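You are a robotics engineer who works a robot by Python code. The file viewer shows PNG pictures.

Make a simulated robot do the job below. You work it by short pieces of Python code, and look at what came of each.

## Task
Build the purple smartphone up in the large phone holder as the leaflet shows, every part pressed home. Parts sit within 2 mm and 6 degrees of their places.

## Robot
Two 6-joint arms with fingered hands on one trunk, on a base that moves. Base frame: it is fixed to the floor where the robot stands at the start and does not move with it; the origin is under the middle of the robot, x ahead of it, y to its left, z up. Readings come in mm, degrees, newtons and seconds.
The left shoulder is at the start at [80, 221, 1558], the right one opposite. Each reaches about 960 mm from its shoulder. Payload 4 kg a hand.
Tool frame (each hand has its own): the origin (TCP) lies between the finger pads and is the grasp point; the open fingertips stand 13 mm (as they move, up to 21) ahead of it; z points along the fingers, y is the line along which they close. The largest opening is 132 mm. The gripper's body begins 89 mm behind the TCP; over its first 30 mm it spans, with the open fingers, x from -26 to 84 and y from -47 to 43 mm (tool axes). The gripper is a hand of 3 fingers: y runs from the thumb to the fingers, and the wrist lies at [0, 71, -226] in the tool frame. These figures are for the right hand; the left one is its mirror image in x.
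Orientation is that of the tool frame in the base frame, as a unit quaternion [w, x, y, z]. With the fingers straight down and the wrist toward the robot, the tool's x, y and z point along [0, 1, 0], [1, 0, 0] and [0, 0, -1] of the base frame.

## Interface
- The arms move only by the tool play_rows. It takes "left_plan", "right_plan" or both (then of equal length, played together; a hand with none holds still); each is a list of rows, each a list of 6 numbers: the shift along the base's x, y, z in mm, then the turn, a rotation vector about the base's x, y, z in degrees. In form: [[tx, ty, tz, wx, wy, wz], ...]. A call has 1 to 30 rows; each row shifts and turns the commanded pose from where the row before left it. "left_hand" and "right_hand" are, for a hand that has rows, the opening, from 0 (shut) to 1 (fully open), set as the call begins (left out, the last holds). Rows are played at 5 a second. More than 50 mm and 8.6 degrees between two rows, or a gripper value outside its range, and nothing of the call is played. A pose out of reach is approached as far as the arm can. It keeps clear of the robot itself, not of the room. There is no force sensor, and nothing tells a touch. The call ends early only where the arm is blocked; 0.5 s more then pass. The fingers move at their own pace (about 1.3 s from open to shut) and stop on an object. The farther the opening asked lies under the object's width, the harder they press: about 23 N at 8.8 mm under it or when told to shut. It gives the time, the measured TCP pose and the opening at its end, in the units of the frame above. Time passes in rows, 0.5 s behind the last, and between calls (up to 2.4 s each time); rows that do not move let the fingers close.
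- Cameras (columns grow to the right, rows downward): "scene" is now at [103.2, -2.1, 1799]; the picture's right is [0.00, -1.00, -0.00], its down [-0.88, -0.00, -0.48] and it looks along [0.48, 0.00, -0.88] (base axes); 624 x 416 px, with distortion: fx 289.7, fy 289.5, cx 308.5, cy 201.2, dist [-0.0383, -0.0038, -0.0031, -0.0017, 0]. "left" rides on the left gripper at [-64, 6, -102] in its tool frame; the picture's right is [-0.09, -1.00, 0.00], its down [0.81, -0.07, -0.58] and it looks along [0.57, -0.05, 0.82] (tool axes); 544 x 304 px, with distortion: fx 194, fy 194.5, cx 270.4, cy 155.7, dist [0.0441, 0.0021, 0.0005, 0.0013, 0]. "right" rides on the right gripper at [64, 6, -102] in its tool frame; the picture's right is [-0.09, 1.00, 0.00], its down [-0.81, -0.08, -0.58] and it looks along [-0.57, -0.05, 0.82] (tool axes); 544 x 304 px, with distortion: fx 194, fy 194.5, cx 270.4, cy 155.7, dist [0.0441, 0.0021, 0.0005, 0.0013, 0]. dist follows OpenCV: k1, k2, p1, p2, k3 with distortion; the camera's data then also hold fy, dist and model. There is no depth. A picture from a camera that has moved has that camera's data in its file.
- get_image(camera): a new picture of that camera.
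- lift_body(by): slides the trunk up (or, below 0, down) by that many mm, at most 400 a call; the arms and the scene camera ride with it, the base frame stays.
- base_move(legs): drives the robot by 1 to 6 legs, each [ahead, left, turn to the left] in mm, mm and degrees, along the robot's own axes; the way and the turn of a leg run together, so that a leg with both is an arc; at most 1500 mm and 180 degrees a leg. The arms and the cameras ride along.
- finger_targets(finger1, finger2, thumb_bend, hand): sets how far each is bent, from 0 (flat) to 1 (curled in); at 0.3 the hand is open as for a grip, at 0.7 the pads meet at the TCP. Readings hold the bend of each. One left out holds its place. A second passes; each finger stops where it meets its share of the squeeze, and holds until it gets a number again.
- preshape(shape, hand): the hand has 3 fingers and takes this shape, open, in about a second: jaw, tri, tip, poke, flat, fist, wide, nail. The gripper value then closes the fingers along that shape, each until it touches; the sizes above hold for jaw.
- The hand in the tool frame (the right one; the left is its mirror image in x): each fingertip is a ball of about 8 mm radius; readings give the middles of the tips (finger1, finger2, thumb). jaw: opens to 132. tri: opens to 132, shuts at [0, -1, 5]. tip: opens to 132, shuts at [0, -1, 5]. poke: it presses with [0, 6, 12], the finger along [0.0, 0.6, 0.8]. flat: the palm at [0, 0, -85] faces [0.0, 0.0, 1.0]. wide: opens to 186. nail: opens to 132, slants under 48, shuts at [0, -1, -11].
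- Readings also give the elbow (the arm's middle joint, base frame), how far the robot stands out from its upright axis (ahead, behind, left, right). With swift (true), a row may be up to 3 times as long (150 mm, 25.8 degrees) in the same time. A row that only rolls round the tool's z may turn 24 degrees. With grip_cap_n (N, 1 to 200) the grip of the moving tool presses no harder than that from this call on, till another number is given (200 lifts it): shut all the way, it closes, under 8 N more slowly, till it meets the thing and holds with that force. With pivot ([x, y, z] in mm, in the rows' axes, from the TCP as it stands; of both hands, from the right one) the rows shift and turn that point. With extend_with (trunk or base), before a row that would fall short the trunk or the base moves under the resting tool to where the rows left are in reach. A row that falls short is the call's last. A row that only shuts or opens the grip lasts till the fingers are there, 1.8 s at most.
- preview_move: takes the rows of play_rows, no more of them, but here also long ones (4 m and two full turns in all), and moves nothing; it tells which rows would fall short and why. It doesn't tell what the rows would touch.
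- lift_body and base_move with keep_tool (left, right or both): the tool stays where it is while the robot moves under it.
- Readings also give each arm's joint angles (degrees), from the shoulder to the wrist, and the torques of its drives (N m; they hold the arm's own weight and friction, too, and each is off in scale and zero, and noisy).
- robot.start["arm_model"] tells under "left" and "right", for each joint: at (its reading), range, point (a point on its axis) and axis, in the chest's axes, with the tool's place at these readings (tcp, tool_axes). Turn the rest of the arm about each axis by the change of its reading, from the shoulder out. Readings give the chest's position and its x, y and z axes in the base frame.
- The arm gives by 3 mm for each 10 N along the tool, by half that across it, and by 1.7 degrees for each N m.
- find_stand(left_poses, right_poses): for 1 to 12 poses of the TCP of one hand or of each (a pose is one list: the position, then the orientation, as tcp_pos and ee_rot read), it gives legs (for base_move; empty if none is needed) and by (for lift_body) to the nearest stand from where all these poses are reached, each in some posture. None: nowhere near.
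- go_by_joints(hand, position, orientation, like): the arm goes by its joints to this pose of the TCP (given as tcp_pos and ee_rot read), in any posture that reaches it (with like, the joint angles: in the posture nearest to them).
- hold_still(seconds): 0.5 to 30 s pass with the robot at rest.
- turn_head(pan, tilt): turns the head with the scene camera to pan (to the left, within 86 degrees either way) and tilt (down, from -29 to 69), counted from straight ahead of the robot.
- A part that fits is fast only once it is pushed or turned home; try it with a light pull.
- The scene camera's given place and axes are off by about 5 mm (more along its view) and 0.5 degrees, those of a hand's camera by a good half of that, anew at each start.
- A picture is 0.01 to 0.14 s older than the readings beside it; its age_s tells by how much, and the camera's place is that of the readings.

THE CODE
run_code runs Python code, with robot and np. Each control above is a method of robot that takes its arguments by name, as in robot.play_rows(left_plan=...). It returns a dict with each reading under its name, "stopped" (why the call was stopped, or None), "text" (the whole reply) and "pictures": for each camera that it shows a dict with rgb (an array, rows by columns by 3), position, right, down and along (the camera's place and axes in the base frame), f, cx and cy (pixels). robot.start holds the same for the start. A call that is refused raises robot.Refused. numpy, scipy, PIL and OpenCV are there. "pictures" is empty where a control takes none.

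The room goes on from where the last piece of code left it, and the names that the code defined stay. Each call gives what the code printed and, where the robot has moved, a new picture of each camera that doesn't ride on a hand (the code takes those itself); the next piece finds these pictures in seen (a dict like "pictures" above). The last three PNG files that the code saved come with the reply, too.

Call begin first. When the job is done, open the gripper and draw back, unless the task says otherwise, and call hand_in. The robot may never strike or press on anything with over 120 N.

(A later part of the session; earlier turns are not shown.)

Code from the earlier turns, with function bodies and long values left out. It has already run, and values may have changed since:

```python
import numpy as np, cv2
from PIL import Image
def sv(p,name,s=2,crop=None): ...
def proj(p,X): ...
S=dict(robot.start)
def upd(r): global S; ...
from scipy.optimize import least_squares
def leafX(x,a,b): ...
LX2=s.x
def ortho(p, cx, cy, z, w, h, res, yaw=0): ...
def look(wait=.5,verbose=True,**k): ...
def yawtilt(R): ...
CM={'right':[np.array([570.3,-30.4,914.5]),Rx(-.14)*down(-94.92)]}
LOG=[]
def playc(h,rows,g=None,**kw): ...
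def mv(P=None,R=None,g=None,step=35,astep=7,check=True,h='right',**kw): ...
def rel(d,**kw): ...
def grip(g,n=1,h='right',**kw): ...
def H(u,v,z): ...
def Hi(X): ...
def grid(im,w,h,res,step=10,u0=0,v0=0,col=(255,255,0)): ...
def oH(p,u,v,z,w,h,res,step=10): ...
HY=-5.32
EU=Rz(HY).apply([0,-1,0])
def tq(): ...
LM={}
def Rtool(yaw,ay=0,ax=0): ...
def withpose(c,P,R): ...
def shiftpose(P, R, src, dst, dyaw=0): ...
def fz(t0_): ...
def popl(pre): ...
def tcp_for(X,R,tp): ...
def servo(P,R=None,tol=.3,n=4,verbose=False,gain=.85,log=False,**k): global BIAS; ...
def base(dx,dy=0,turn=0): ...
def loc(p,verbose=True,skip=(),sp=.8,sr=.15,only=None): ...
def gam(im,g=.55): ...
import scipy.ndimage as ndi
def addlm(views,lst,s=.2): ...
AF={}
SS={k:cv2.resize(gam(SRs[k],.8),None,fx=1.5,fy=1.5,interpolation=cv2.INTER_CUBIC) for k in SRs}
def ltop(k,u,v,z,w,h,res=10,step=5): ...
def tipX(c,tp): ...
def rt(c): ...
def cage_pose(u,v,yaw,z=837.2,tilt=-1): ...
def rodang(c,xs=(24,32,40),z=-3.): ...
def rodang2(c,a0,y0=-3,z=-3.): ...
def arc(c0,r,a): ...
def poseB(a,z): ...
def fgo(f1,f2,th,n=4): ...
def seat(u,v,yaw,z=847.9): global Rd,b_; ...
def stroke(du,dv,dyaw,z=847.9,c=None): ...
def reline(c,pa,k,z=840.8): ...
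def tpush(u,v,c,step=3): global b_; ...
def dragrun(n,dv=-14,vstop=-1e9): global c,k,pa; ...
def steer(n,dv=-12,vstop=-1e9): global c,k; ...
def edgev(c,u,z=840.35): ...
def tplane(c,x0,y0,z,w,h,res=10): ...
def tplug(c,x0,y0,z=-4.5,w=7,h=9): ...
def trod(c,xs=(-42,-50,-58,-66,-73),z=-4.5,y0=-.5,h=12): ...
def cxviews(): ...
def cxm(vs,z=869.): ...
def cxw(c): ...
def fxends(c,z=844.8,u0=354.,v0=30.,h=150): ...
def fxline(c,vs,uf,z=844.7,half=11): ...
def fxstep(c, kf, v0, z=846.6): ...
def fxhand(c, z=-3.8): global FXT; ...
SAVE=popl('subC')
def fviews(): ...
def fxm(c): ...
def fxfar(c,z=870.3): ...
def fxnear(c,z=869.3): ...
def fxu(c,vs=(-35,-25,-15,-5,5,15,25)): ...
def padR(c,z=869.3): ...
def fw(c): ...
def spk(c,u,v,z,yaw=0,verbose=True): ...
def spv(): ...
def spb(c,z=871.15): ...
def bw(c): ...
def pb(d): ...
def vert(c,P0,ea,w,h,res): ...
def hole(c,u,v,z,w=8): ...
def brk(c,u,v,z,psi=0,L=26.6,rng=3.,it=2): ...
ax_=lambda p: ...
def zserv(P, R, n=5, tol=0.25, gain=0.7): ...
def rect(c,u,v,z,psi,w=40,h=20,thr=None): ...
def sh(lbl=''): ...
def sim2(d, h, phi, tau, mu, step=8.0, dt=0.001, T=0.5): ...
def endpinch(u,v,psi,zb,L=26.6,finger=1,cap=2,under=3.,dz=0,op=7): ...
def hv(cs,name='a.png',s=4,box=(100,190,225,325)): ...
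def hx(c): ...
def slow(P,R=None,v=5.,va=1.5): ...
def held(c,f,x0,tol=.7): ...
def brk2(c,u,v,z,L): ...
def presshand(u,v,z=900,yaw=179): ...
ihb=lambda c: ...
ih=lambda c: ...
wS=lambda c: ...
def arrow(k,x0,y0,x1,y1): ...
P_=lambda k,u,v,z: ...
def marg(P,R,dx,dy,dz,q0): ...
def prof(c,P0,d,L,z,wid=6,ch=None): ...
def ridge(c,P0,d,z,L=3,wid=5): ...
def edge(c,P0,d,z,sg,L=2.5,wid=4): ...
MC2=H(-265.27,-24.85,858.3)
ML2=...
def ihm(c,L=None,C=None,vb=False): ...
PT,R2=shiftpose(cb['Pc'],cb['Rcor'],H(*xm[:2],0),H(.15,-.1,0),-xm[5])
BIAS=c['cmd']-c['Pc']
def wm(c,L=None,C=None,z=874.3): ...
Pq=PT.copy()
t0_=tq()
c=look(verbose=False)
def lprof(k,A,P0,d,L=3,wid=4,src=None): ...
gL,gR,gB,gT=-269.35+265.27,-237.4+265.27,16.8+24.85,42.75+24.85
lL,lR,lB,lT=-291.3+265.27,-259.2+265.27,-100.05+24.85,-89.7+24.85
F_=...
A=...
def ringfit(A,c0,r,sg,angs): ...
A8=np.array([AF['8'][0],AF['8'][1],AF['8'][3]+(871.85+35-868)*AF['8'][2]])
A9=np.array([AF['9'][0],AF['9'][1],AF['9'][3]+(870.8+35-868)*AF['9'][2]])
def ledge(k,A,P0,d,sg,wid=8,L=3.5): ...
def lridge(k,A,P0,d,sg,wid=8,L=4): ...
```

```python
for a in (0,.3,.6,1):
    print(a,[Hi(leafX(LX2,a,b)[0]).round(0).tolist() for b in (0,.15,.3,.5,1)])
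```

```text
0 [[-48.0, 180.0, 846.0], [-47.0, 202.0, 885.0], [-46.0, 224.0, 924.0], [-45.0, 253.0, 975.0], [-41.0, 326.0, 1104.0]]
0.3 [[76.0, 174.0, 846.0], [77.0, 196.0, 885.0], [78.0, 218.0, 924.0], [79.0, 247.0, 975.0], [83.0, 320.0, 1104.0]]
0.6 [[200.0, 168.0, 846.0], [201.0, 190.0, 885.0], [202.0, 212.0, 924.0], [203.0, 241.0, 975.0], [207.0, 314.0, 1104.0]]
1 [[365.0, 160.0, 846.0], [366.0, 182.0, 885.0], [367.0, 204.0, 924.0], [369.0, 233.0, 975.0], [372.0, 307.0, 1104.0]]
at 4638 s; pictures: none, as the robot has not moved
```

```python
k9=look(verbose=False); x_=wm(k9,z=873); print(x_)
for k_,L in ML2.items(): LM['mf'+k_]=dict(L,X=L['X']-MC2+H(.19,.3,873.05),s=.3)
mv(H(0,0,915),HY-90,step=10); base(0,-270); grip(80/132,3,grip_cap_n=200); upd(robot.preshape(shape='nail',hand='right')); grip(46/132,5); VC=[]
for u,v,y,z in ((263,70,-90,890),(263,100,-90,880),(300,85,-60,885),(250,70,-125,885)):
    mv(H(u,v,z),HY+y,step=25); c=look(verbose=False,sp=3); VC.append(c); print(c['nfid'],Hi(c['position']).round(),c['sig'][:3].round(2),S['right_joint angles'])
BIAS=c['cmd']-c['Pc']; print(S['right_fingertips'])
Image.fromarray(np.hstack([grid(gam(oH(c,263,80,852.95,70,76,9,0),.7),70,76,9,10,263,80) for c in VC[:2]])).save('a.png'); Image.fromarray(np.hstack([grid(gam(oH(c,263,80,852.95,70,76,9,0),.7),70,76,9,10,263,80) for c in VC[2:]])).save('b.png')
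```

```text
[  0.14   0.37 873.15   0.23   0.47  -0.08]
base [136.  328.7   0.3] -> [135.3, 58.8, 0.2]
8 [268. 130. 990.] [0.12 0.13 0.05] [26.0, 20.2, 0.0, 54.8, 37.1, -90.9, 64.8]
4 [269. 161. 979.] [0.12 0.22 0.06] [24.8, 28.2, 0.0, 40.1, 37.6, -84.9, 61.5]
5 [274. 142. 985.] [0.19 0.14 0.37] [26.9, 38.3, 0.0, 23.0, 23.9, -94.0, 33.4]
4 [289. 116. 986.] [0.12 0.15 0.26] [24.6, 11.7, 0.0, 66.1, 41.1, -70.0, 94.2]
[[13.0, 31.4, -10.6], [-12.6, 30.7, -11.8], [0.3, -31.4, -11.9]]
at 4656 s; pictures: scene, a.png, b.png
```

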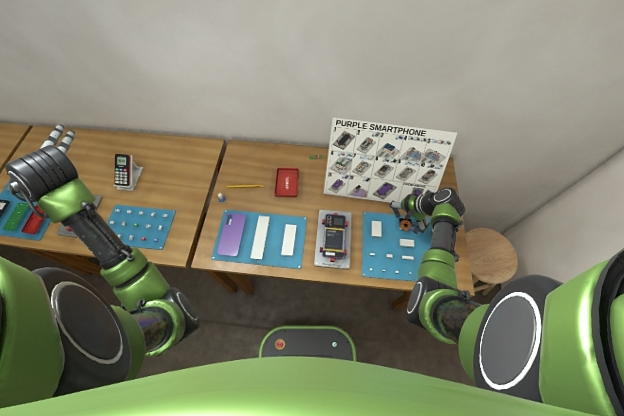

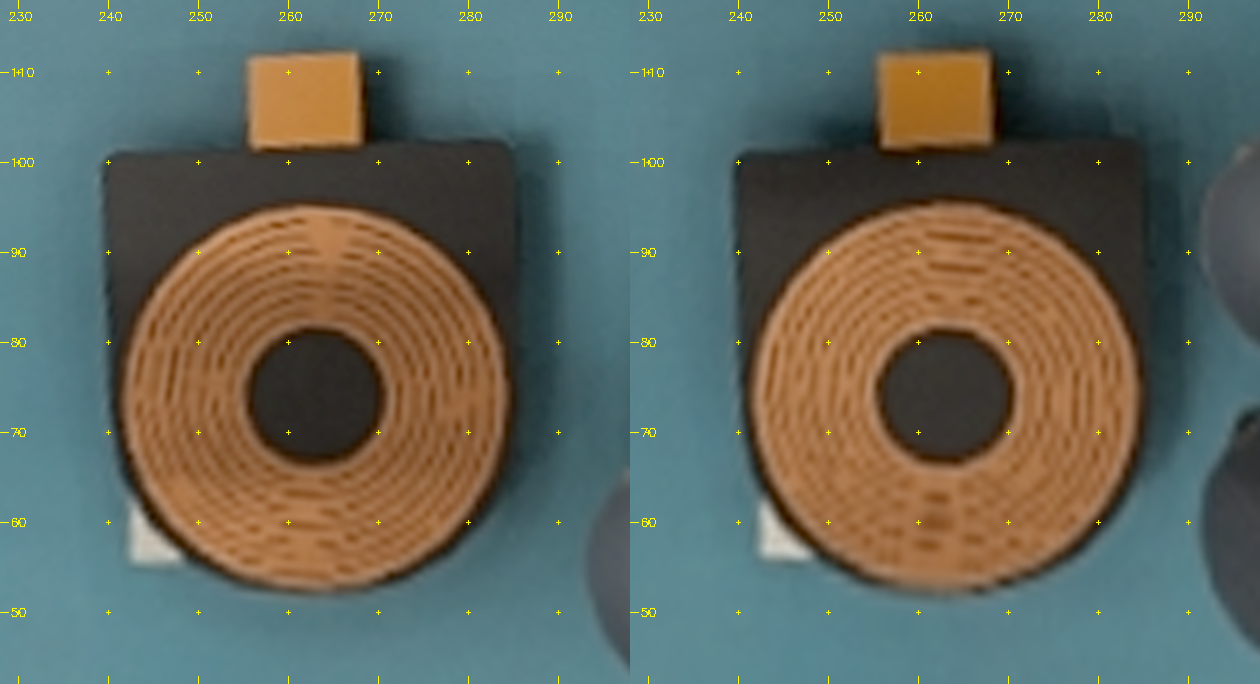

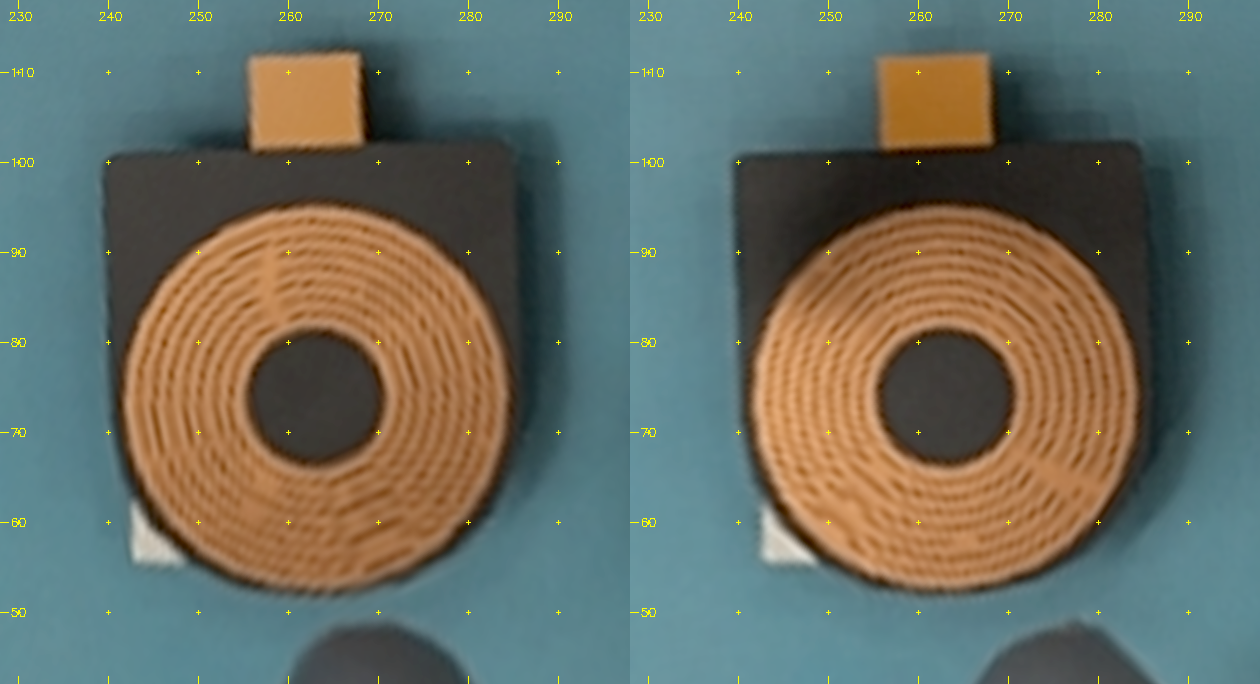

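```python
def circ(c,c0,r,z,sg,angs=np.arange(0,360,10)):
    c0=np.array(c0,float)
    for it in range(3):
        L=2.5 if it==0 else 1.2; s=np.arange(-L,L,.05); X=np.array([H(*(c0+ax_(a+b)*(r+t)),z) for a in angs for t in s for b in (-2,0,2)]); uv=proj(c,X).astype(np.float32)
        g=cv2.remap(c['rgb'][...,0].astype(np.float32),uv[:,:1],uv[:,1:],cv2.INTER_CUBIC).reshape(len(angs),len(s),3).mean(2); d=sg*ndi.gaussian_filter1d(g,6,axis=1,order=1); o=s[d.argmax(1)]; ok=d.max(1)>.4*np.median(d.max(1))
        M=np.c_[np.cos(np.radians(angs)),np.sin(np.radians(angs)),np.ones(len(angs))][ok]; x=least_squares(lambda x:M@x-o[ok],np.zeros(3),loss='cauchy',f_scale=.15).x; c0=c0+x[:2]; r+=x[2]
    return c0,r
def coilp(c,u,v,z,psi=0):
    c0,r=circ(c,(u,v),7.5,z,1); c1,r1=circ(c,c0,21.3,z,-1); X=H(*(c0+ax_(90+psi)*33),z); g=ortho(c,X[0],X[1],z,22,6,10,HY+psi).astype(np.float32); p=(g[...,0]-g[...,2]).mean(0); d=ndi.gaussian_filter1d(p,4,order=1); a=(d.argmax()+d.argmin()+1)/20-11
    return np.round([*c0,psi-np.degrees(a/33),r1,*(c1-c0)],2)
ZC=852.95; print([coilp(c,263,74,ZC,2).tolist() for c in VC]); xc=np.mean([coilp(c,263,74,ZC,2) for c in VC],0)
SAVE.update(popl('coil')); addlm(VC[:2],[('risB',290,18,852.35,12,12),('risB2',240,18,852.35,12,12),('lensA',321.6,81,854,22,44)])
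Rg=Rtool(HY-90+xc[2],0,0); TPc=np.array([0,-1.2,-4.3]); Pg=tcp_for(H(*(xc[:2]+ax_(90+xc[2])*10.5),852.8),Rg,TPc)
mv(Pg+BIAS+[0,0,20],Rg,step=10); grip(43/132,4,grip_cap_n=200); servo(Pg+[0,0,20],Rg,n=1); mv(Pg+BIAS+[0,0,6],Rg,step=4); c=servo(Pg+[0,0,6],Rg,n=1); print(coilp(c,263,74,ZC,2))
mv(Pg+BIAS+[0,0,1.5],Rg,step=2,check=False); servo(Pg+[0,0,1.5],Rg,n=1); t0_=tq(); mv(Pg+BIAS+[0,0,.2],Rg,step=1,check=False); ca=zserv(Pg,Rg); print(coilp(ca,263,74,ZC,2),round(fz(t0_),1),S['right_fingertips'],loc(ca)['nfid']); sv(ca,'a.png',2)
```

```text
[[263.04, 73.88, 2.0, 21.2, -0.03, -0.07], [263.07, 73.93, 2.0, 21.23, 0.01, -0.01], [263.07, 73.79, 1.91, 21.2, 0.02, -0.06], [263.06, 73.82, 2.0, 21.19, -0.04, -0.01]]
servo [264.44, 84.44, 868.36] [-88.12, -0.0, 0.0] err [-0.    0.55  0.14] n 5 bias [ 0.1 -0.7 -0.2]
servo [263.8, 84.47, 854.68] [-88.06, 0.0, 0.01] err [-0.09 -0.08 -0.18] n 4 bias [ 0.1 -1.7  0.2]
[263.07  73.73   2.09  21.18  -0.02  -0.03]
servo [263.63, 84.49, 850.15] [-88.08, 0.02, -0.01] err [-0.12 -0.25 -0.15] n 4 bias [-0.3 -1.7  0.6]
zserv [264.03  84.36 849.27] [ 0.04  0.12 -0.77] 4
loc {'risL': 0.04, 'risB': 0.13, 'risB2': 0.4} {'matRL': (4, 0.01), 'matRR': (1, -0.0)} d [-0.02  0.5  -0.05 -0.05 -0.   -0.  ] sig [0.24 0.24 0.07 0.05 0.08 0.1 ]
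[263.15  73.73   2.    21.13   0.    -0.03] -0.3 [[12.5, 30.2, -11.4], [-11.7, 28.8, -10.3], [0.0, -31.5, -11.7]] 4
at 4670 s; pictures: scene, a.png
```

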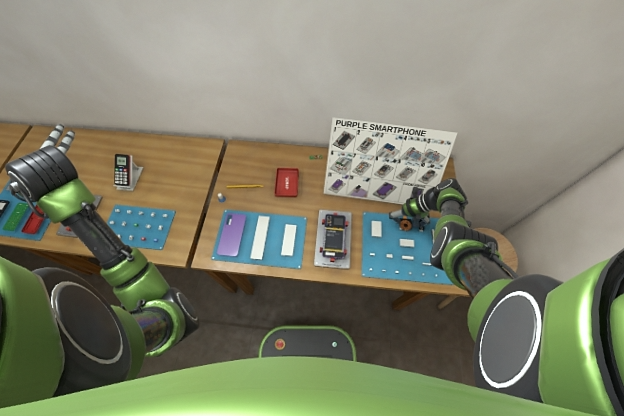

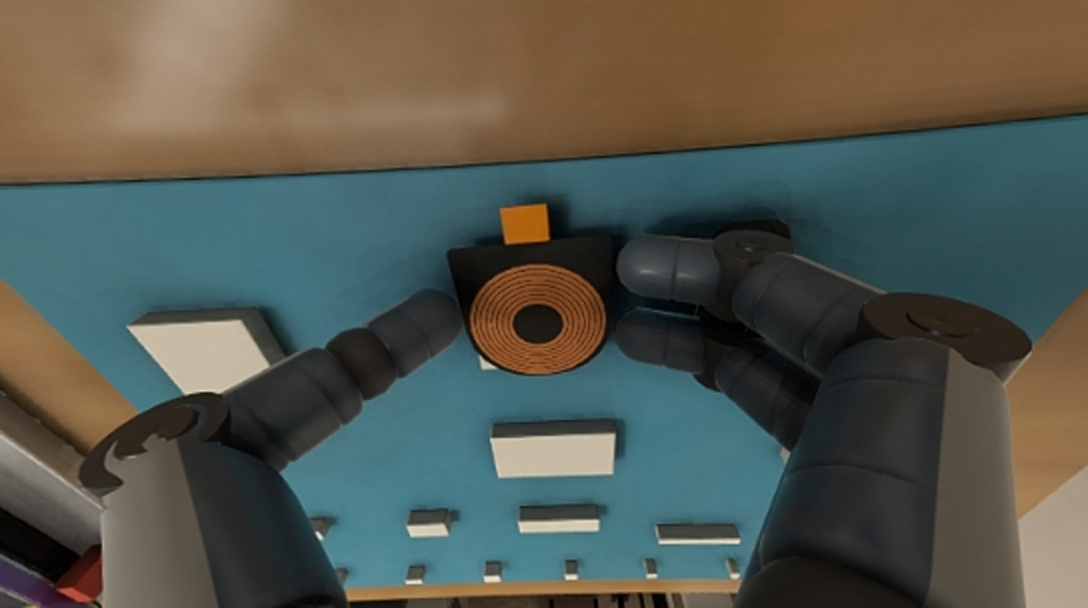

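```python
for l in LOG[-7:]: print(l[0],Hi(l[1]).round(2),l[2].round(1))
print(Hi(ca['Pc']).round(2),Hi(ca['tcp']).round(2))
for i in range(3):
    rel([0,0,-.45],check=False); ca=look(verbose=False,wait=0,sp=1.2); print(Hi(ca['cmd']).round(2),Hi(ca['Pc']).round(2),round(fz(t0_),1),coilp(ca,263,74,ZC,2),S['right_fingertips'])
    if ca['Pc'][2]<Pg[2]+.3: break
```

```text
4665.5 [265.44  84.3  850.74] [1.  1.6 0.3]
4666.7 [265.63  84.25 849.31] [-0.   2.8  0.3]
4667.7 [265.72  84.   848.99] [0.2 2.4 0.7]
4667.9 [265.68  83.84 848.69] [0.1 2.3 1. ]
4668.7 [265.48  83.99 848.41] [-0.1  2.9 -0.5]
4669.3 [265.96  84.22 849.09] [ 0.8  3.4 -0.3]
4669.9 [266.19  84.25 849.46] [0.7 1.8 1. ]
[264.03  84.36 849.27] [264.3   84.78 850.5 ]
[266.19  84.25 849.01] [264.01  84.02 849.24] 0.5 [263.14  73.79   2.    21.13  -0.03  -0.02] [[12.5, 30.2, -11.4], [-11.7, 28.8, -10.3], [0.0, -31.5, -11.7]]
[266.19  84.25 848.56] [263.91  83.56 847.85] -1.4 [263.17  73.72   2.    21.13  -0.01  -0.02] [[12.5, 30.2, -11.4], [-11.7, 28.8, -10.3], [0.0, -31.5, -11.7]]
at 4671 s; pictures: scene
```

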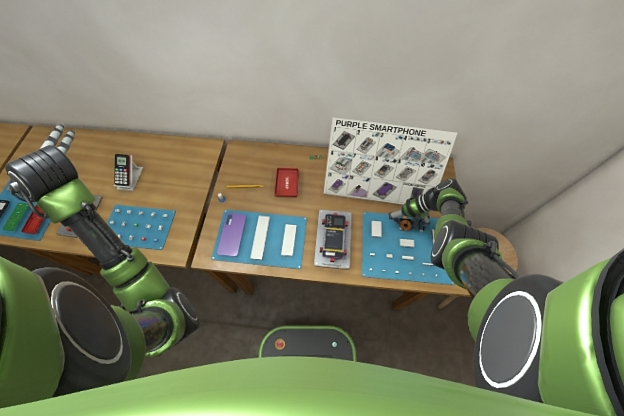

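```python
def zwin(P,lo=-.25,hi=.3,xy=.6,n=14,**k):
    c=look(verbose=False,sp=1.2,wait=0)
    for i in range(n):
        e=P-c['Pc']
        if lo<=-e[2]<=hi and np.abs(e[:2]).max()<xy: break
        d=np.clip(e*.5,-.3,.3); d[:2]*=np.abs(e[:2])>xy*.6
        playc('right',[[float(x) for x in d]+[0,0,0]]); c=look(verbose=False,sp=1.2,wait=0)
    print('zwin',i,Hi(c['Pc']).round(2),(P-c['Pc']).round(2),c['nfid']); return c,i<n-1
ca,ok=zwin(Pg,xy=.8)
if ok:
    grip(32/132,5,grip_cap_n=2); cb=look(verbose=False,wait=1); t_=S['time']; x0=coilp(cb,263,74,ZC,2); print(S['right_fingertips'],S['right_finger_gap'],Hi(cb['Pc']).round(2),x0)
    ihc=lambda c:coilp(withpose(c,cb['Pc'],cb['Rcor']),*x0[:2],ZC,x0[2])
    slow(CM['right'][0]+[0,0,3.5],v=1); k=look(verbose=False); print(ihc(k),Hi(k['Pc']).round(2)); upd(robot.hold_still(seconds=4)); k2=look(verbose=False,wait=0); print(ihc(k2),S['right_fingertips'])
    hv([ca,cb,k2],box=(90,200,205,335),s=3.2)
```

```text
zwin 2 [264.28  84.52 848.5 ] [-0.1  0.4 -0. ] 4
[[12.1, 24.2, -9.8], [-12.2, 24.0, -10.6], [0.1, -25.2, -12.0]] 32.3 [264.27  84.55 849.1 ] [261.57  73.66   1.65  21.17  -0.03  -0.02]
[262.15  75.62   2.52  20.92  -0.74   0.19] [264.72  84.54 851.61]
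[262.14  75.58   2.52  20.9   -0.73   0.17] [[12.1, 24.2, -9.8], [-12.2, 24.0, -10.6], [0.1, -25.2, -12.0]]
at 4680 s; pictures: scene, a.png
```

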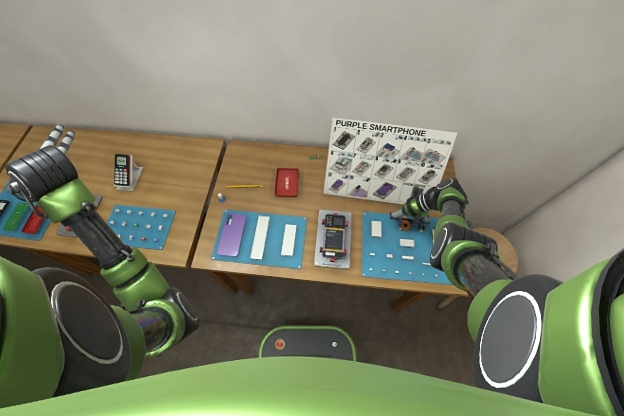

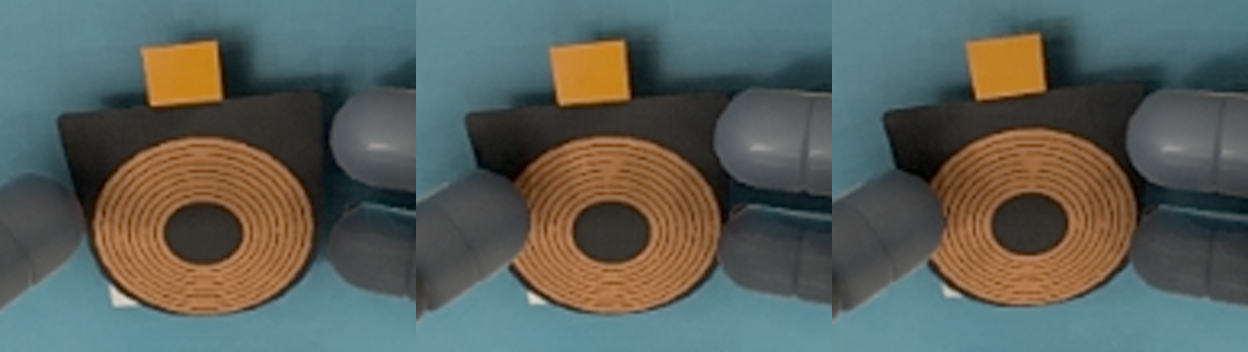

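```python
slow(CM['right'][0]-[0,0,2.2],v=.7); c=look(verbose=False); print(Hi(c['Pc']).round(2),coilp(c,262,74,ZC,2))
grip(45/132,7,grip_cap_n=2); c=look(verbose=False); print(coilp(c,262,74,ZC,2),S['right_fingertips']); rel([0,0,6],step=2,check=False); c2=look(verbose=False); xc=coilp(c2,262,74,ZC,2); print(xc)
Image.fromarray(grid(gam(oH(c2,263,80,852.95,70,76,9,0),.7),70,76,9,10,263,80)).save('a.png')
```

```text
[264.56  84.62 849.6 ] [262.57  73.89   2.52  21.18  -0.05  -0.02]
[262.54  73.95   2.35  21.19  -0.01  -0.01] [[11.7, 30.7, -10.0], [-12.1, 30.7, -10.7], [-0.1, -30.8, -11.9]]
[262.47  74.01   2.35  21.18   0.02  -0.04]
at 4687 s; pictures: scene, a.png
```

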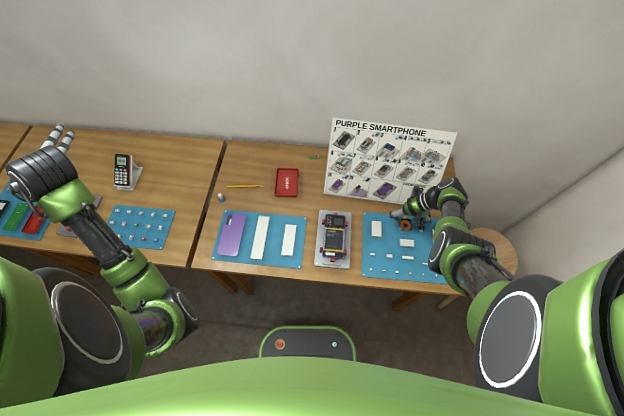

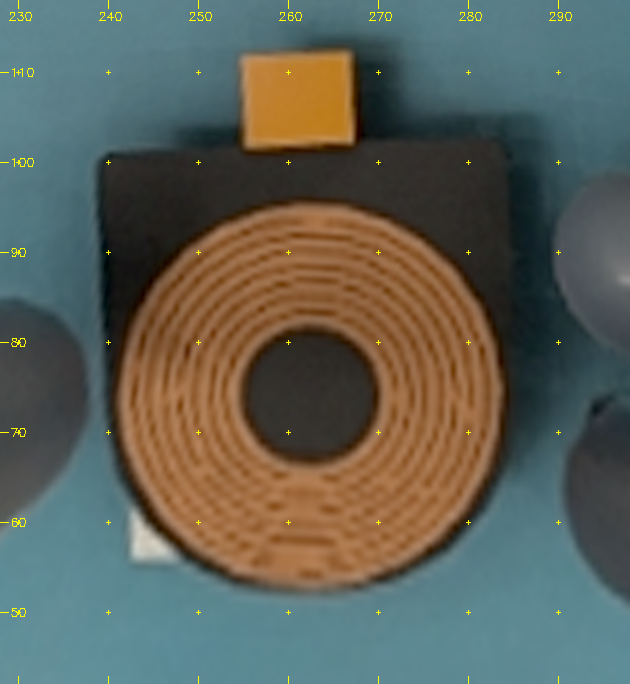

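```python
Rg=Rtool(HY-90+xc[2],0,1.6); TPc=np.array([0,-1.6,-5.0]); Pg=tcp_for(H(*(xc[:2]+ax_(90+xc[2])*10.5),852.8),Rg,TPc); print(Hi(Pg).round(2))
grip(41/132,4,grip_cap_n=200); BIAS=c2['cmd']-c2['Pc']; mv(Pg+BIAS+[0,0,2],Rg,step=2,check=False); servo(Pg+[0,0,2],Rg,n=1); mv(Pg+BIAS+[0,0,.3],Rg,step=1,check=False); ca,ok=zwin(Pg,xy=.7)
if ok:
    grip(29.5/132,5,grip_cap_n=2); cb=look(verbose=False,wait=1); t_=S['time']; x0=coilp(cb,262.5,74,ZC,2); print(S['right_fingertips'],S['right_finger_gap'],Hi(cb['Pc']).round(2),x0)
    ihc=lambda c:coilp(withpose(c,cb['Pc'],cb['Rcor']),*x0[:2],ZC,x0[2])
    slow(CM['right'][0]+[0,0,3],v=1); k=look(verbose=False); print(ihc(k),Hi(k['Pc']).round(2)); upd(robot.hold_still(seconds=4)); k2=look(verbose=False,wait=0); print(ihc(k2),S['right_fingertips'])
    hv([ca,cb,k2],box=(90,200,205,335),s=3.2)
```

```text
[263.5   84.56 847.76]
servo [263.73, 84.71, 849.02] [-87.93, 1.59, -0.29] err [-0.12  0.25  0.74] n 4 bias [-0.1 -1.5  1. ]
zwin 1 [263.39  84.82 847.81] [-0.27 -0.08 -0.05] 4
[[12.8, 24.3, -10.4], [-12.2, 23.2, -11.0], [-0.4, -25.3, -11.9]] 32.3 [263.77  85.25 848.29] [262.41  73.43   3.48  21.12   0.06   0.08]
[262.6   73.45   3.48  21.19   0.01   0.05] [263.53  84.58 850.88]
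[262.6   73.45   3.48  21.2    0.03   0.06] [[12.8, 24.3, -10.4], [-12.2, 23.2, -11.0], [0.0, -24.0, -11.5]]
at 4701 s; pictures: scene, a.png
```

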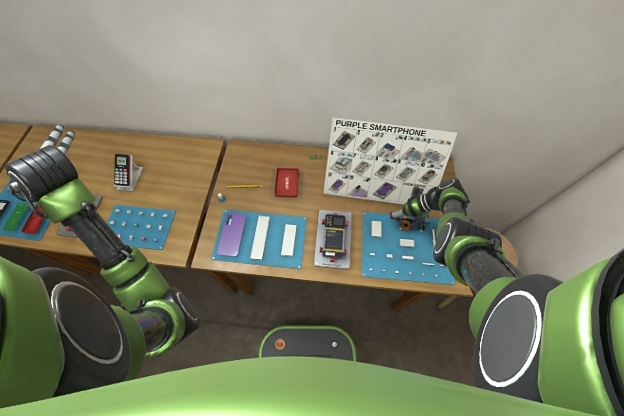

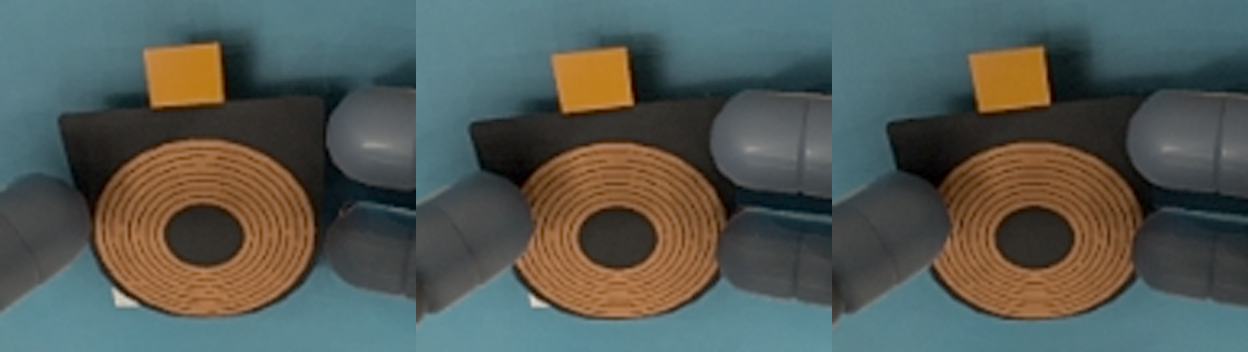

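```python
xh=ihc(k2); PT,R2=shiftpose(cb['Pc'],cb['Rcor'],H(*xh[:2],0),H(0.0,-14.3,0),-xh[2]); PT[2]=870.0; print(Hi(PT),yawtilt(R2)-[HY,0,0]); cs=[]
for p_ in ('bta','btb','btc'): SAVE.update(popl(p_))
slow(np.r_[CM['right'][0][:2],860],v=2)
for W in (H(190,55,862),H(105,20,880),np.r_[PT[:2],880]):
    slow(W+BIAS*[1,1,0],R2,v=5.5); c=look(verbose=False,sp=3,wait=0); cs.append(c); a=ihc(c); print(Hi(c['Pc']).round(1),c['nfid'],a)
    if np.abs(a[:2]-xh[:2]).max()>.6 or abs(a[3]-21.2)>.2: break
else:
    BIAS=c['cmd']-c['Pc']; slow(PT+BIAS+[0,0,2.5],R2,v=2); k5=servo(PT+[0,0,2.5],R2,n=2,tol=.25); t0_=tq(); slow(PT+BIAS+[0,0,.4],v=1); k6,ok=zwin(PT,lo=-.15,hi=.45,xy=.35); cs.append(k6)
    ZH=ZC+k6['Pc'][2]-cb['Pc'][2]; print(ihc(k6),ZH,coilp(k6,0,-14.3,ZH,0),round(fz(t0_),1),loc(k6)['nfid']); sv(k6,'b.png',2)
```

```text
[  1.88199967  -2.59196187 870.        ] [-91.12005169   1.64613111  -0.22173445]
[189.3  55.9 861.8] 4 [263.14  71.62   1.31  20.59  -1.83  -1.5 ]
at 4707 s; pictures: scene
```

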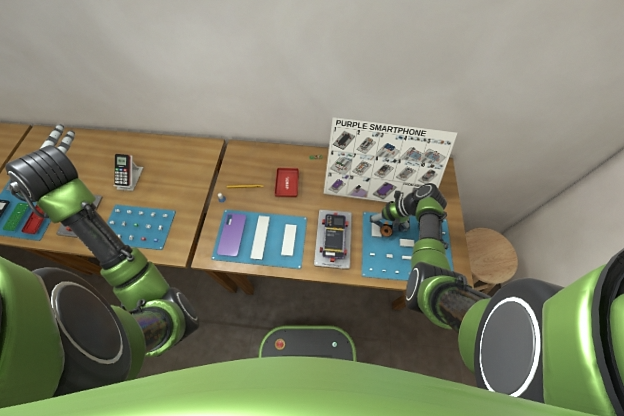

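```python
c2=look(verbose=False,wait=0); print(S['right_fingertips'],S['right_finger_gap']); hv([k2,c,c2],box=(70,200,205,335),s=3.2); sv(c2,'b.png',2)
```

```text
[[12.8, 24.3, -10.4], [-12.2, 23.2, -11.0], [0.0, -24.0, -11.5]] 31.6
at 4707 s; pictures: a.png, b.png
```

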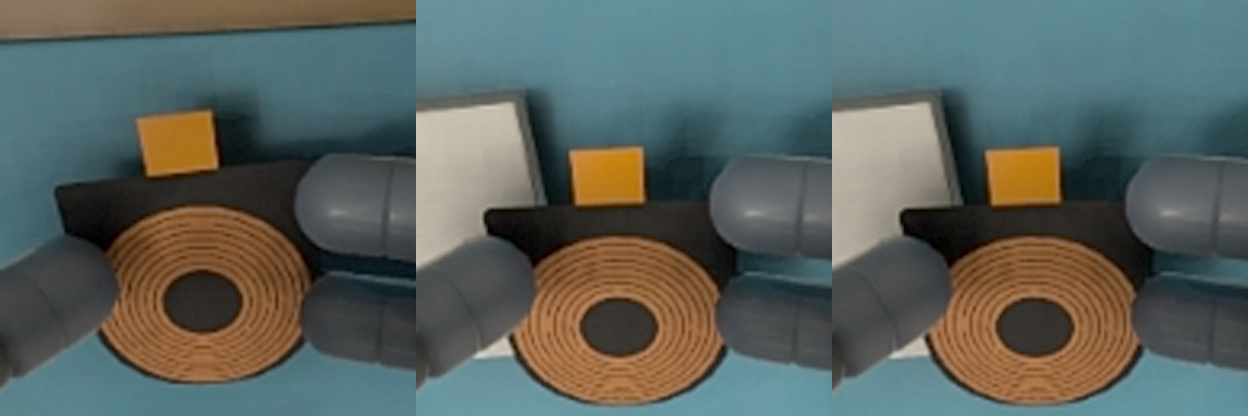

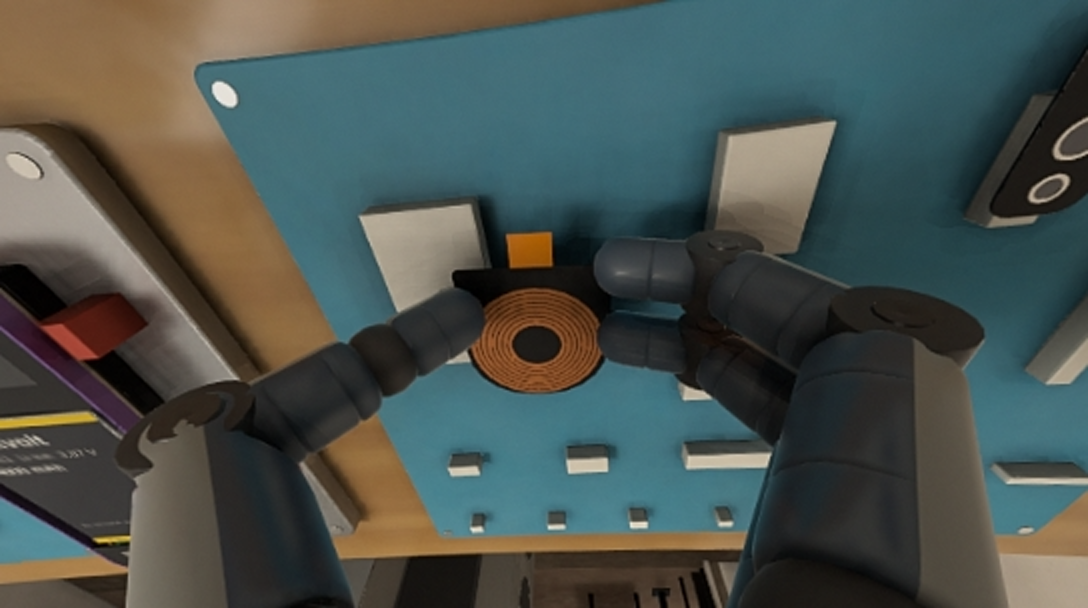

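```python
q=withpose(c2,cb['Pc'],cb['Rcor']); xh2=coilp(q,262.6,67.5,ZC,-2); xh2=coilp(q,*xh2[:2],ZC,xh2[2]); print(xh2)
ZH=ZC+c2['Pc'][2]-cb['Pc'][2]; print(Hi(c2['Pc']),ZH)
Image.fromarray(np.hstack([grid(gam(oH(q,263,75,ZC,70,76,8,0),.7),70,76,8,10,263,75),grid(gam(oH(VC[0],150,55,852.35,80,76,8,0),.7),80,76,8,10,150,55)])).save('a.png')
Image.fromarray(grid(gam(oH(c2,200,60,852.35,170,100,7,0),.7),170,100,7,10,200,60)).save('b.png')
```

```text
[262.29  67.03  -0.27  21.47  -0.2    0.01]
[189.33049818  55.90828586 861.80594759] 866.4631696203559
at 4707 s; pictures: a.png, b.png
```

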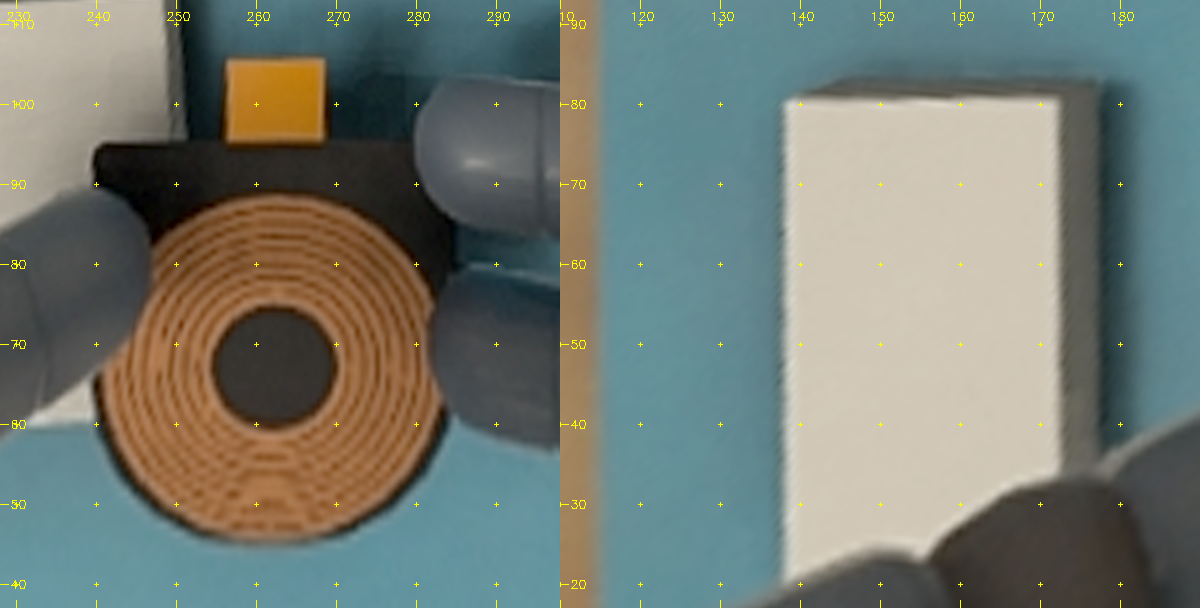

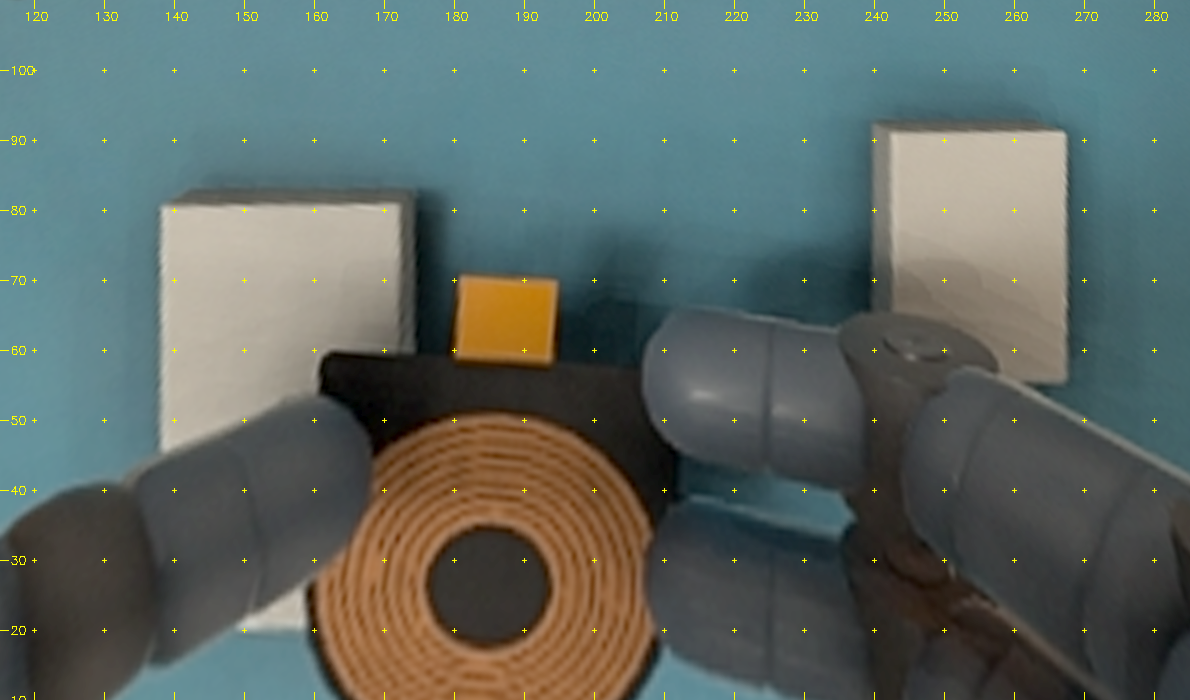

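```python
P1,R1=shiftpose(cb['Pc'],cb['Rcor'],H(262.3,67.9,0),H(155.15,45,0),0.3); BIAS=c2['cmd']-c2['Pc']; P1[2]=848.6
slow(np.r_[P1[:2],857]+BIAS,R1,v=3); c=look(verbose=False,wait=0); print(Hi(c['Pc']).round(1),coilp(withpose(c,cb['Pc'],cb['Rcor']),*xh2[:2],ZC,xh2[2])); BIAS=c['cmd']-c['Pc']
slow(P1+BIAS+[0,0,.8],R1,v=1.5); c=look(verbose=False,wait=0); print(Hi(c['Pc']).round(1),coilp(c,155,45,ZC,0))
grip(44/132,7,grip_cap_n=2); c=look(verbose=False); rel([0,0,6],step=2,check=False); c2=look(); xc=coilp(c2,155,45,ZC,0); xc=coilp(c2,*xc[:2],ZC,xc[2]); print(xc)
Image.fromarray(grid(gam(oH(c2,155,52,852.95,70,76,9,0),.7),70,76,9,10,155,52)).save('a.png')
```

```text
[156.5  62.3 857.3] [262.3   67.03  -0.27  21.46  -0.25  -0.02]
[155.8  62.2 849.2] [154.21  43.16  -0.26  21.7   -0.23   0.05]
loc {'hTR': 0.07, 'rTL': 0.13, 'ris1': 0.14, 'mfg2': 0.24, 'mfg4': 0.34} {'matRL': (11, -0.06), 'sTRB': (2, -0.72)} d [ 0.08  0.64 -0.06  0.04 -0.08 -0.16] sig [0.11 0.12 0.23 0.11 0.11 0.06]
[152.81  44.57   1.73  21.26  -0.01  -0.03]
at 4716 s; pictures: scene, a.png
```

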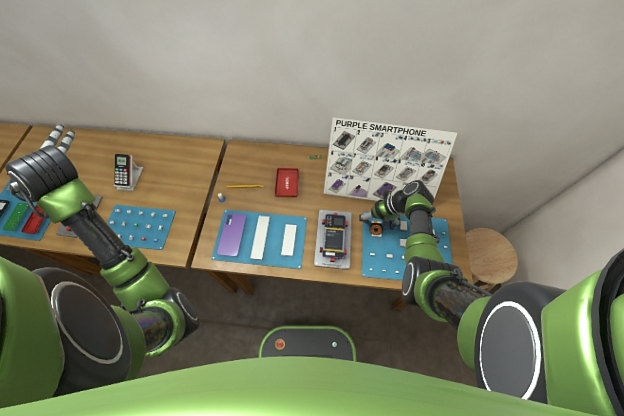

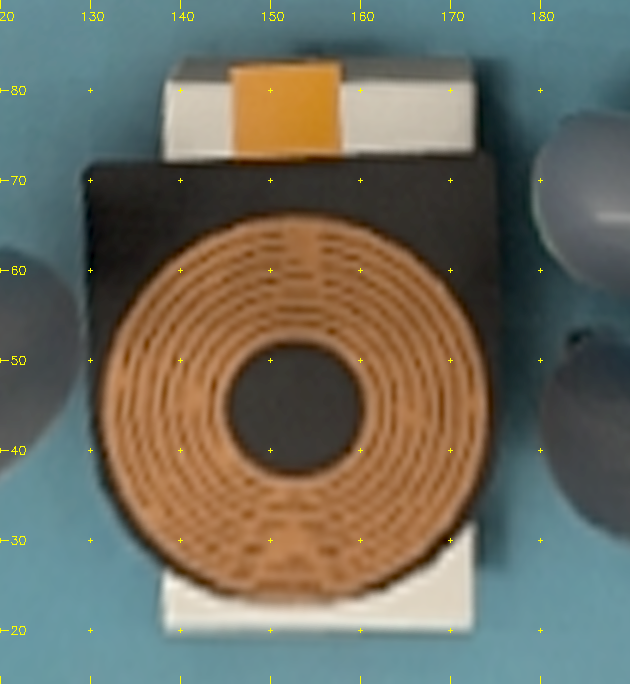

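```python
addlm([c2],[('risC',255,91.5,852.35,32,10),('risC2',242.5,60,852.35,10,14)])
def coilgrip(xc,c2,off=9.5):
    global BIAS,cb,x0,Rg
    Rg=Rtool(HY-90+xc[2],0,1.6); Pg=tcp_for(H(*(xc[:2]+ax_(90+xc[2])*off),852.8),Rg,[0,-1.6,-4.9]); grip(41/132,4,grip_cap_n=200); BIAS=c2['cmd']-c2['Pc']
    mv(Pg+BIAS+[0,0,5],Rg,step=3,check=False); servo(Pg+[0,0,5],Rg,n=1); mv(Pg+BIAS+[0,0,1.8],Rg,step=2,check=False); servo(Pg+[0,0,1.8],Rg,n=1); mv(Pg+BIAS+[0,0,.3],Rg,step=1,check=False); ca,ok=zwin(Pg,xy=.7)
    assert ok
    grip(29.5/132,5,grip_cap_n=2); cb=look(verbose=False,wait=1); x0=coilp(cb,*xc[:2],ZC,xc[2]); print(S['right_fingertips'],S['right_finger_gap'],Hi(cb['Pc']).round(2),x0)
    slow(CM['right'][0]+[0,0,2.2],v=.8); k=look(verbose=False); print('in hand',ihc(k),Hi(k['Pc']).round(2)); return k
ihc=lambda c:coilp(withpose(c,cb['Pc'],cb['Rcor']),*x0[:2],ZC,x0[2])
k=coilgrip(xc,c2); ZH=ZC+k['Pc'][2]-cb['Pc'][2]; w0=coilp(k,*xc[:2],ZH,xc[2]); print('world',w0); cs=[k]
for g,du in ((35.5,2.),(41,0),(46,0)):
    playc('right',[[float(x) for x in EU*du/3]+[0,0,0]]*3+[[0.]*6]*2,g/132,grip_cap_n=2); c=look(verbose=False); cs.append(c); print(g,Hi(c['Pc']).round(2),coilp(c,*w0[:2],ZC,w0[2]),S['right_fingertips'])
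hv(cs,box=(90,200,205,335),s=2.4)
```

```text
servo [153.62, 54.17, 852.24] [-88.1, 1.57, 0.13] err [-0.1  -0.36  0.62] n 5 bias [-1.1 -3.4 -0.1]
servo [153.84, 54.02, 849.82] [-88.11, 1.46, 0.03] err [ 0.08 -0.15 -0.16] n 6 bias [-1.1 -3.5 -0.2]
zwin 2 [153.98  54.04 847.79] [ 0.07 -0.01  0.07] 5
[[11.5, 23.8, -10.6], [-12.2, 23.8, -10.9], [-0.2, -24.9, -12.1]] 32.4 [153.83  54.09 848.14] [152.02  44.68   1.21  21.11  -0.02   0.01]
in hand [152.25  44.8    1.12  21.19  -0.02  -0.01] [153.9   53.75 849.92]
world [152.32  44.45   1.12  21.2   -0.02  -0.01]
35.5 [156.22  53.9  849.73] [153.65  44.42   1.9   21.17  -0.    -0.02] [[11.8, 26.2, -10.1], [-11.6, 25.9, -10.7], [0.6, -27.3, -11.5]]
41 [156.22  53.9  849.73] [153.66  44.41   1.9   21.16   0.    -0.03] [[11.8, 29.8, -10.5], [-12.1, 27.6, -11.0], [0.3, -29.9, -11.8]]
46 [156.21  53.88 849.7 ] [153.65  44.42   1.9   21.17  -0.01  -0.04] [[12.1, 31.2, -10.5], [-11.4, 31.2, -11.0], [-0.3, -32.4, -12.2]]
at 4732 s; pictures: scene, a.png
```

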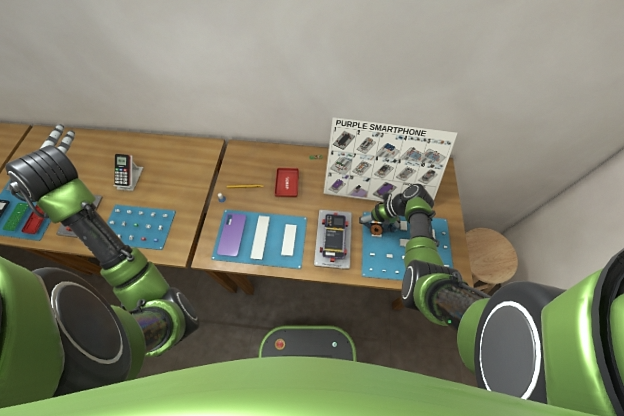

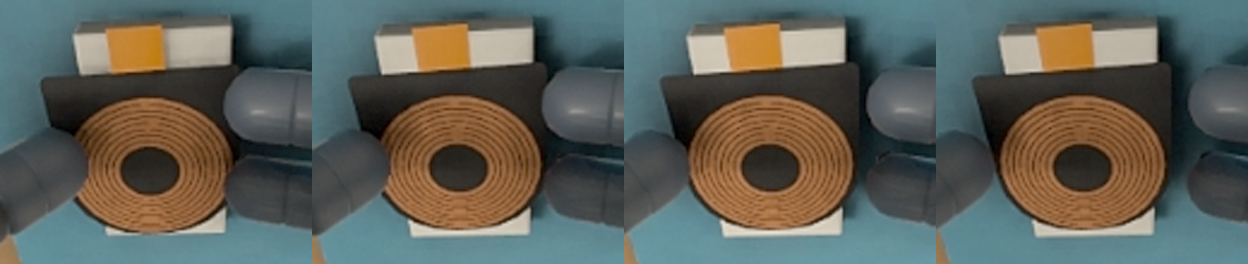

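```python
xc=coilp(c,153.65,44.4,ZC,1.9); rel([0,0,3],step=2,check=False); c2=look(verbose=False); k=coilgrip(xc,c2); xh=ihc(k); cs=[k]
def coiltarget(xh,u=0.,v=-14.3):
    PT,R2=shiftpose(cb['Pc'],cb['Rcor'],H(*xh[:2],0),H(u+1.1,v,0),-xh[2]-1.); PT[2]=870.0; return PT,R2
PT,R2=coiltarget(xh); BIAS=k['cmd']-k['Pc']; slow(np.r_[CM['right'][0][:2],862],v=1.5)
for W in (H(112,30,878),H(60,10,878),np.r_[PT[:2],878]):
    slow(W+BIAS,R2,v=3.,va=.5); c=look(verbose=False,sp=3,wait=0); cs.append(c); a=ihc(c); print(Hi(c['Pc']).round(1),c['nfid'],a)
    if np.abs(a[:2]-xh[:2]).max()>1.2 or abs(a[3]-21.2)>.25: break
hv(cs,box=(90,200,205,335),s=2.4)
```

```text
servo [154.27, 53.91, 852.78] [-88.12, 1.5, 0.03] err [ 0.01 -0.51  0.07] n 5 bias [-1.  -3.2  0.1]
servo [155.08, 53.87, 849.92] [-88.1, 1.56, 0.02] err [ 0.12  0.29 -0.26] n 5 bias [-0.9 -3.  -0.1]
zwin 1 [155.11  53.83 847.76] [0.17 0.32 0.1 ] 5
[[11.9, 23.6, -11.1], [-11.7, 24.4, -11.4], [-0.3, -23.7, -13.0]] 31.5 [155.61  53.96 847.79] [152.49  44.     2.08  21.09   0.02   0.05]
in hand [151.69  43.95   2.08  21.01   0.15   0.19] [154.72  53.7  849.75]
[112.8  30.1 878.3] 11 [152.08  45.57   4.51  21.06   0.16   3.15]
at 4751 s; pictures: scene, a.png
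```

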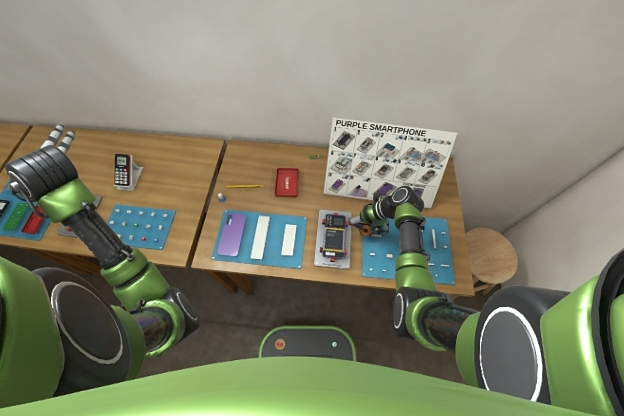

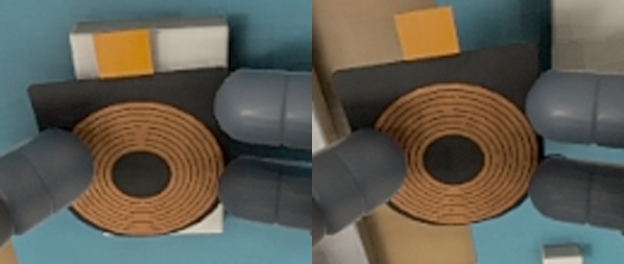

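```python
def ihc2(c,g):
    q=withpose(c,cb['Pc'],cb['Rcor']); a=coilp(q,*g[:2],ZC,g[2]); return coilp(q,*a[:2],ZC,a[2])
a0=ihc2(c,(152.2,48.7,4.5)); c1=look(verbose=False,wait=1); a1=ihc2(c1,a0); print(a0,a1,S['right_fingertips']); cs=[c,c1]
if np.abs(a1[:2]-a0[:2]).max()<.4 and abs(a1[2]-a0[2])<1:
    PT,R2=coiltarget(a1); slow(np.r_[PT[:2],877.5]+BIAS,R2,v=5,va=.7); c=look(verbose=False,sp=3,wait=0); a2=ihc2(c,a1); print(Hi(c['Pc']).round(1),c['nfid'],a2); cs.append(c)
else:
    P1,R1=shiftpose(cb['Pc'],cb['Rcor'],H(*a1[:2],0),H(155.5,45,0),0); slow(np.r_[P1[:2],860]+BIAS,R1,v=6); slow(np.r_[P1[:2],849.5]+BIAS,v=3); grip(44/132,6,grip_cap_n=2); c=look(verbose=False); cs.append(c); print('back')
hv(cs,box=(80,200,205,335),s=3)
```

```text
[152.18  48.55   5.02  21.06   0.06   0.16] [152.18  48.55   5.02  21.08   0.05   0.14] [[11.1, 22.2, -10.3], [-11.5, 21.8, -10.9], [0.9, -23.0, -12.1]]
[  5.  -10.  877.8] 14 [152.16  48.56   5.02  21.12  -0.     0.05]
at 4758 s; pictures: scene, a.png
```

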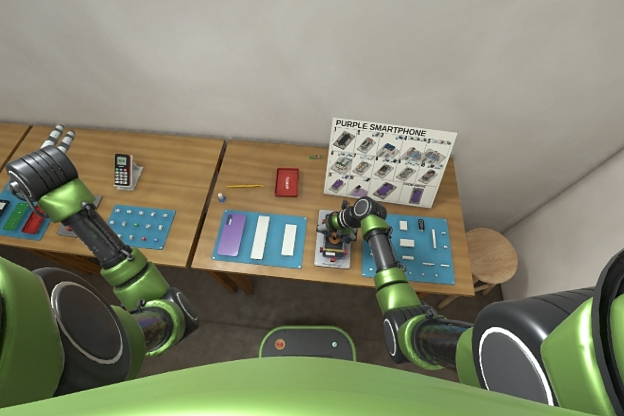

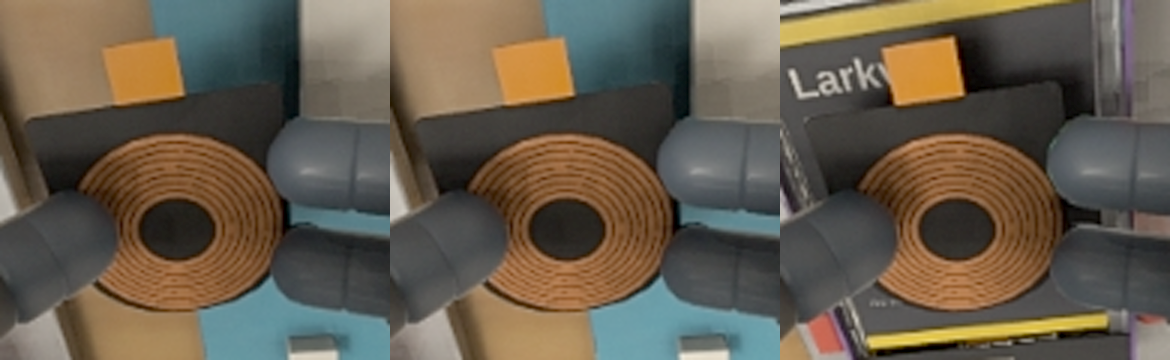

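```python
BIAS=c['cmd']-c['Pc']; PT,R2=coiltarget(a2,u=.4); slow(PT+BIAS+[0,0,2.5],R2,v=1.5); k5=servo(PT+[0,0,2.5],R2,n=1,tol=.25); t0_=tq(); slow(PT+BIAS+[0,0,.5],v=.8); k6,ok=zwin(PT,lo=-.1,hi=.6,xy=.45); a3=ihc2(k6,a2)
ZH=ZC+k6['Pc'][2]-cb['Pc'][2]-.3; w0=coilp(k6,1.5,-14.3,ZH,-1); print(a3,ZH,w0,round(fz(t0_),1)); cs=[k6]; ZS=872.45
if np.abs(a3[:2]-a2[:2]).max()<.5:
    grip(33.5/132,4,grip_cap_n=2); c=look(verbose=False); cs.append(c); print(Hi(c['Pc']).round(2),coilp(c,*w0[:2],ZS,w0[2]),S['right_fingertips'])
hv(cs,box=(80,200,205,335),s=4)
```

```text
servo [5.7, -9.68, 873.08] [-94.14, 1.29, -0.23] err [ 0.41  0.16 -0.58] n 17 bias [ 0.8 -2.6 -0.3]
zwin 3 [  5.43  -9.39 869.95] [ 0.09 -0.08  0.05] 16
[152.15  48.56   5.02  21.11   0.05   0.07] 874.8069201429956 [  1.37 -14.59  -0.91  21.2   -0.07   0.01] 1.5
[  5.76  -9.33 869.41] [  4.17 -15.05  -1.34  21.4   -0.04  -0.01] [[11.8, 24.8, -10.4], [-12.4, 23.9, -11.0], [0.2, -25.6, -11.5]]
at 4766 s; pictures: scene, a.png
```

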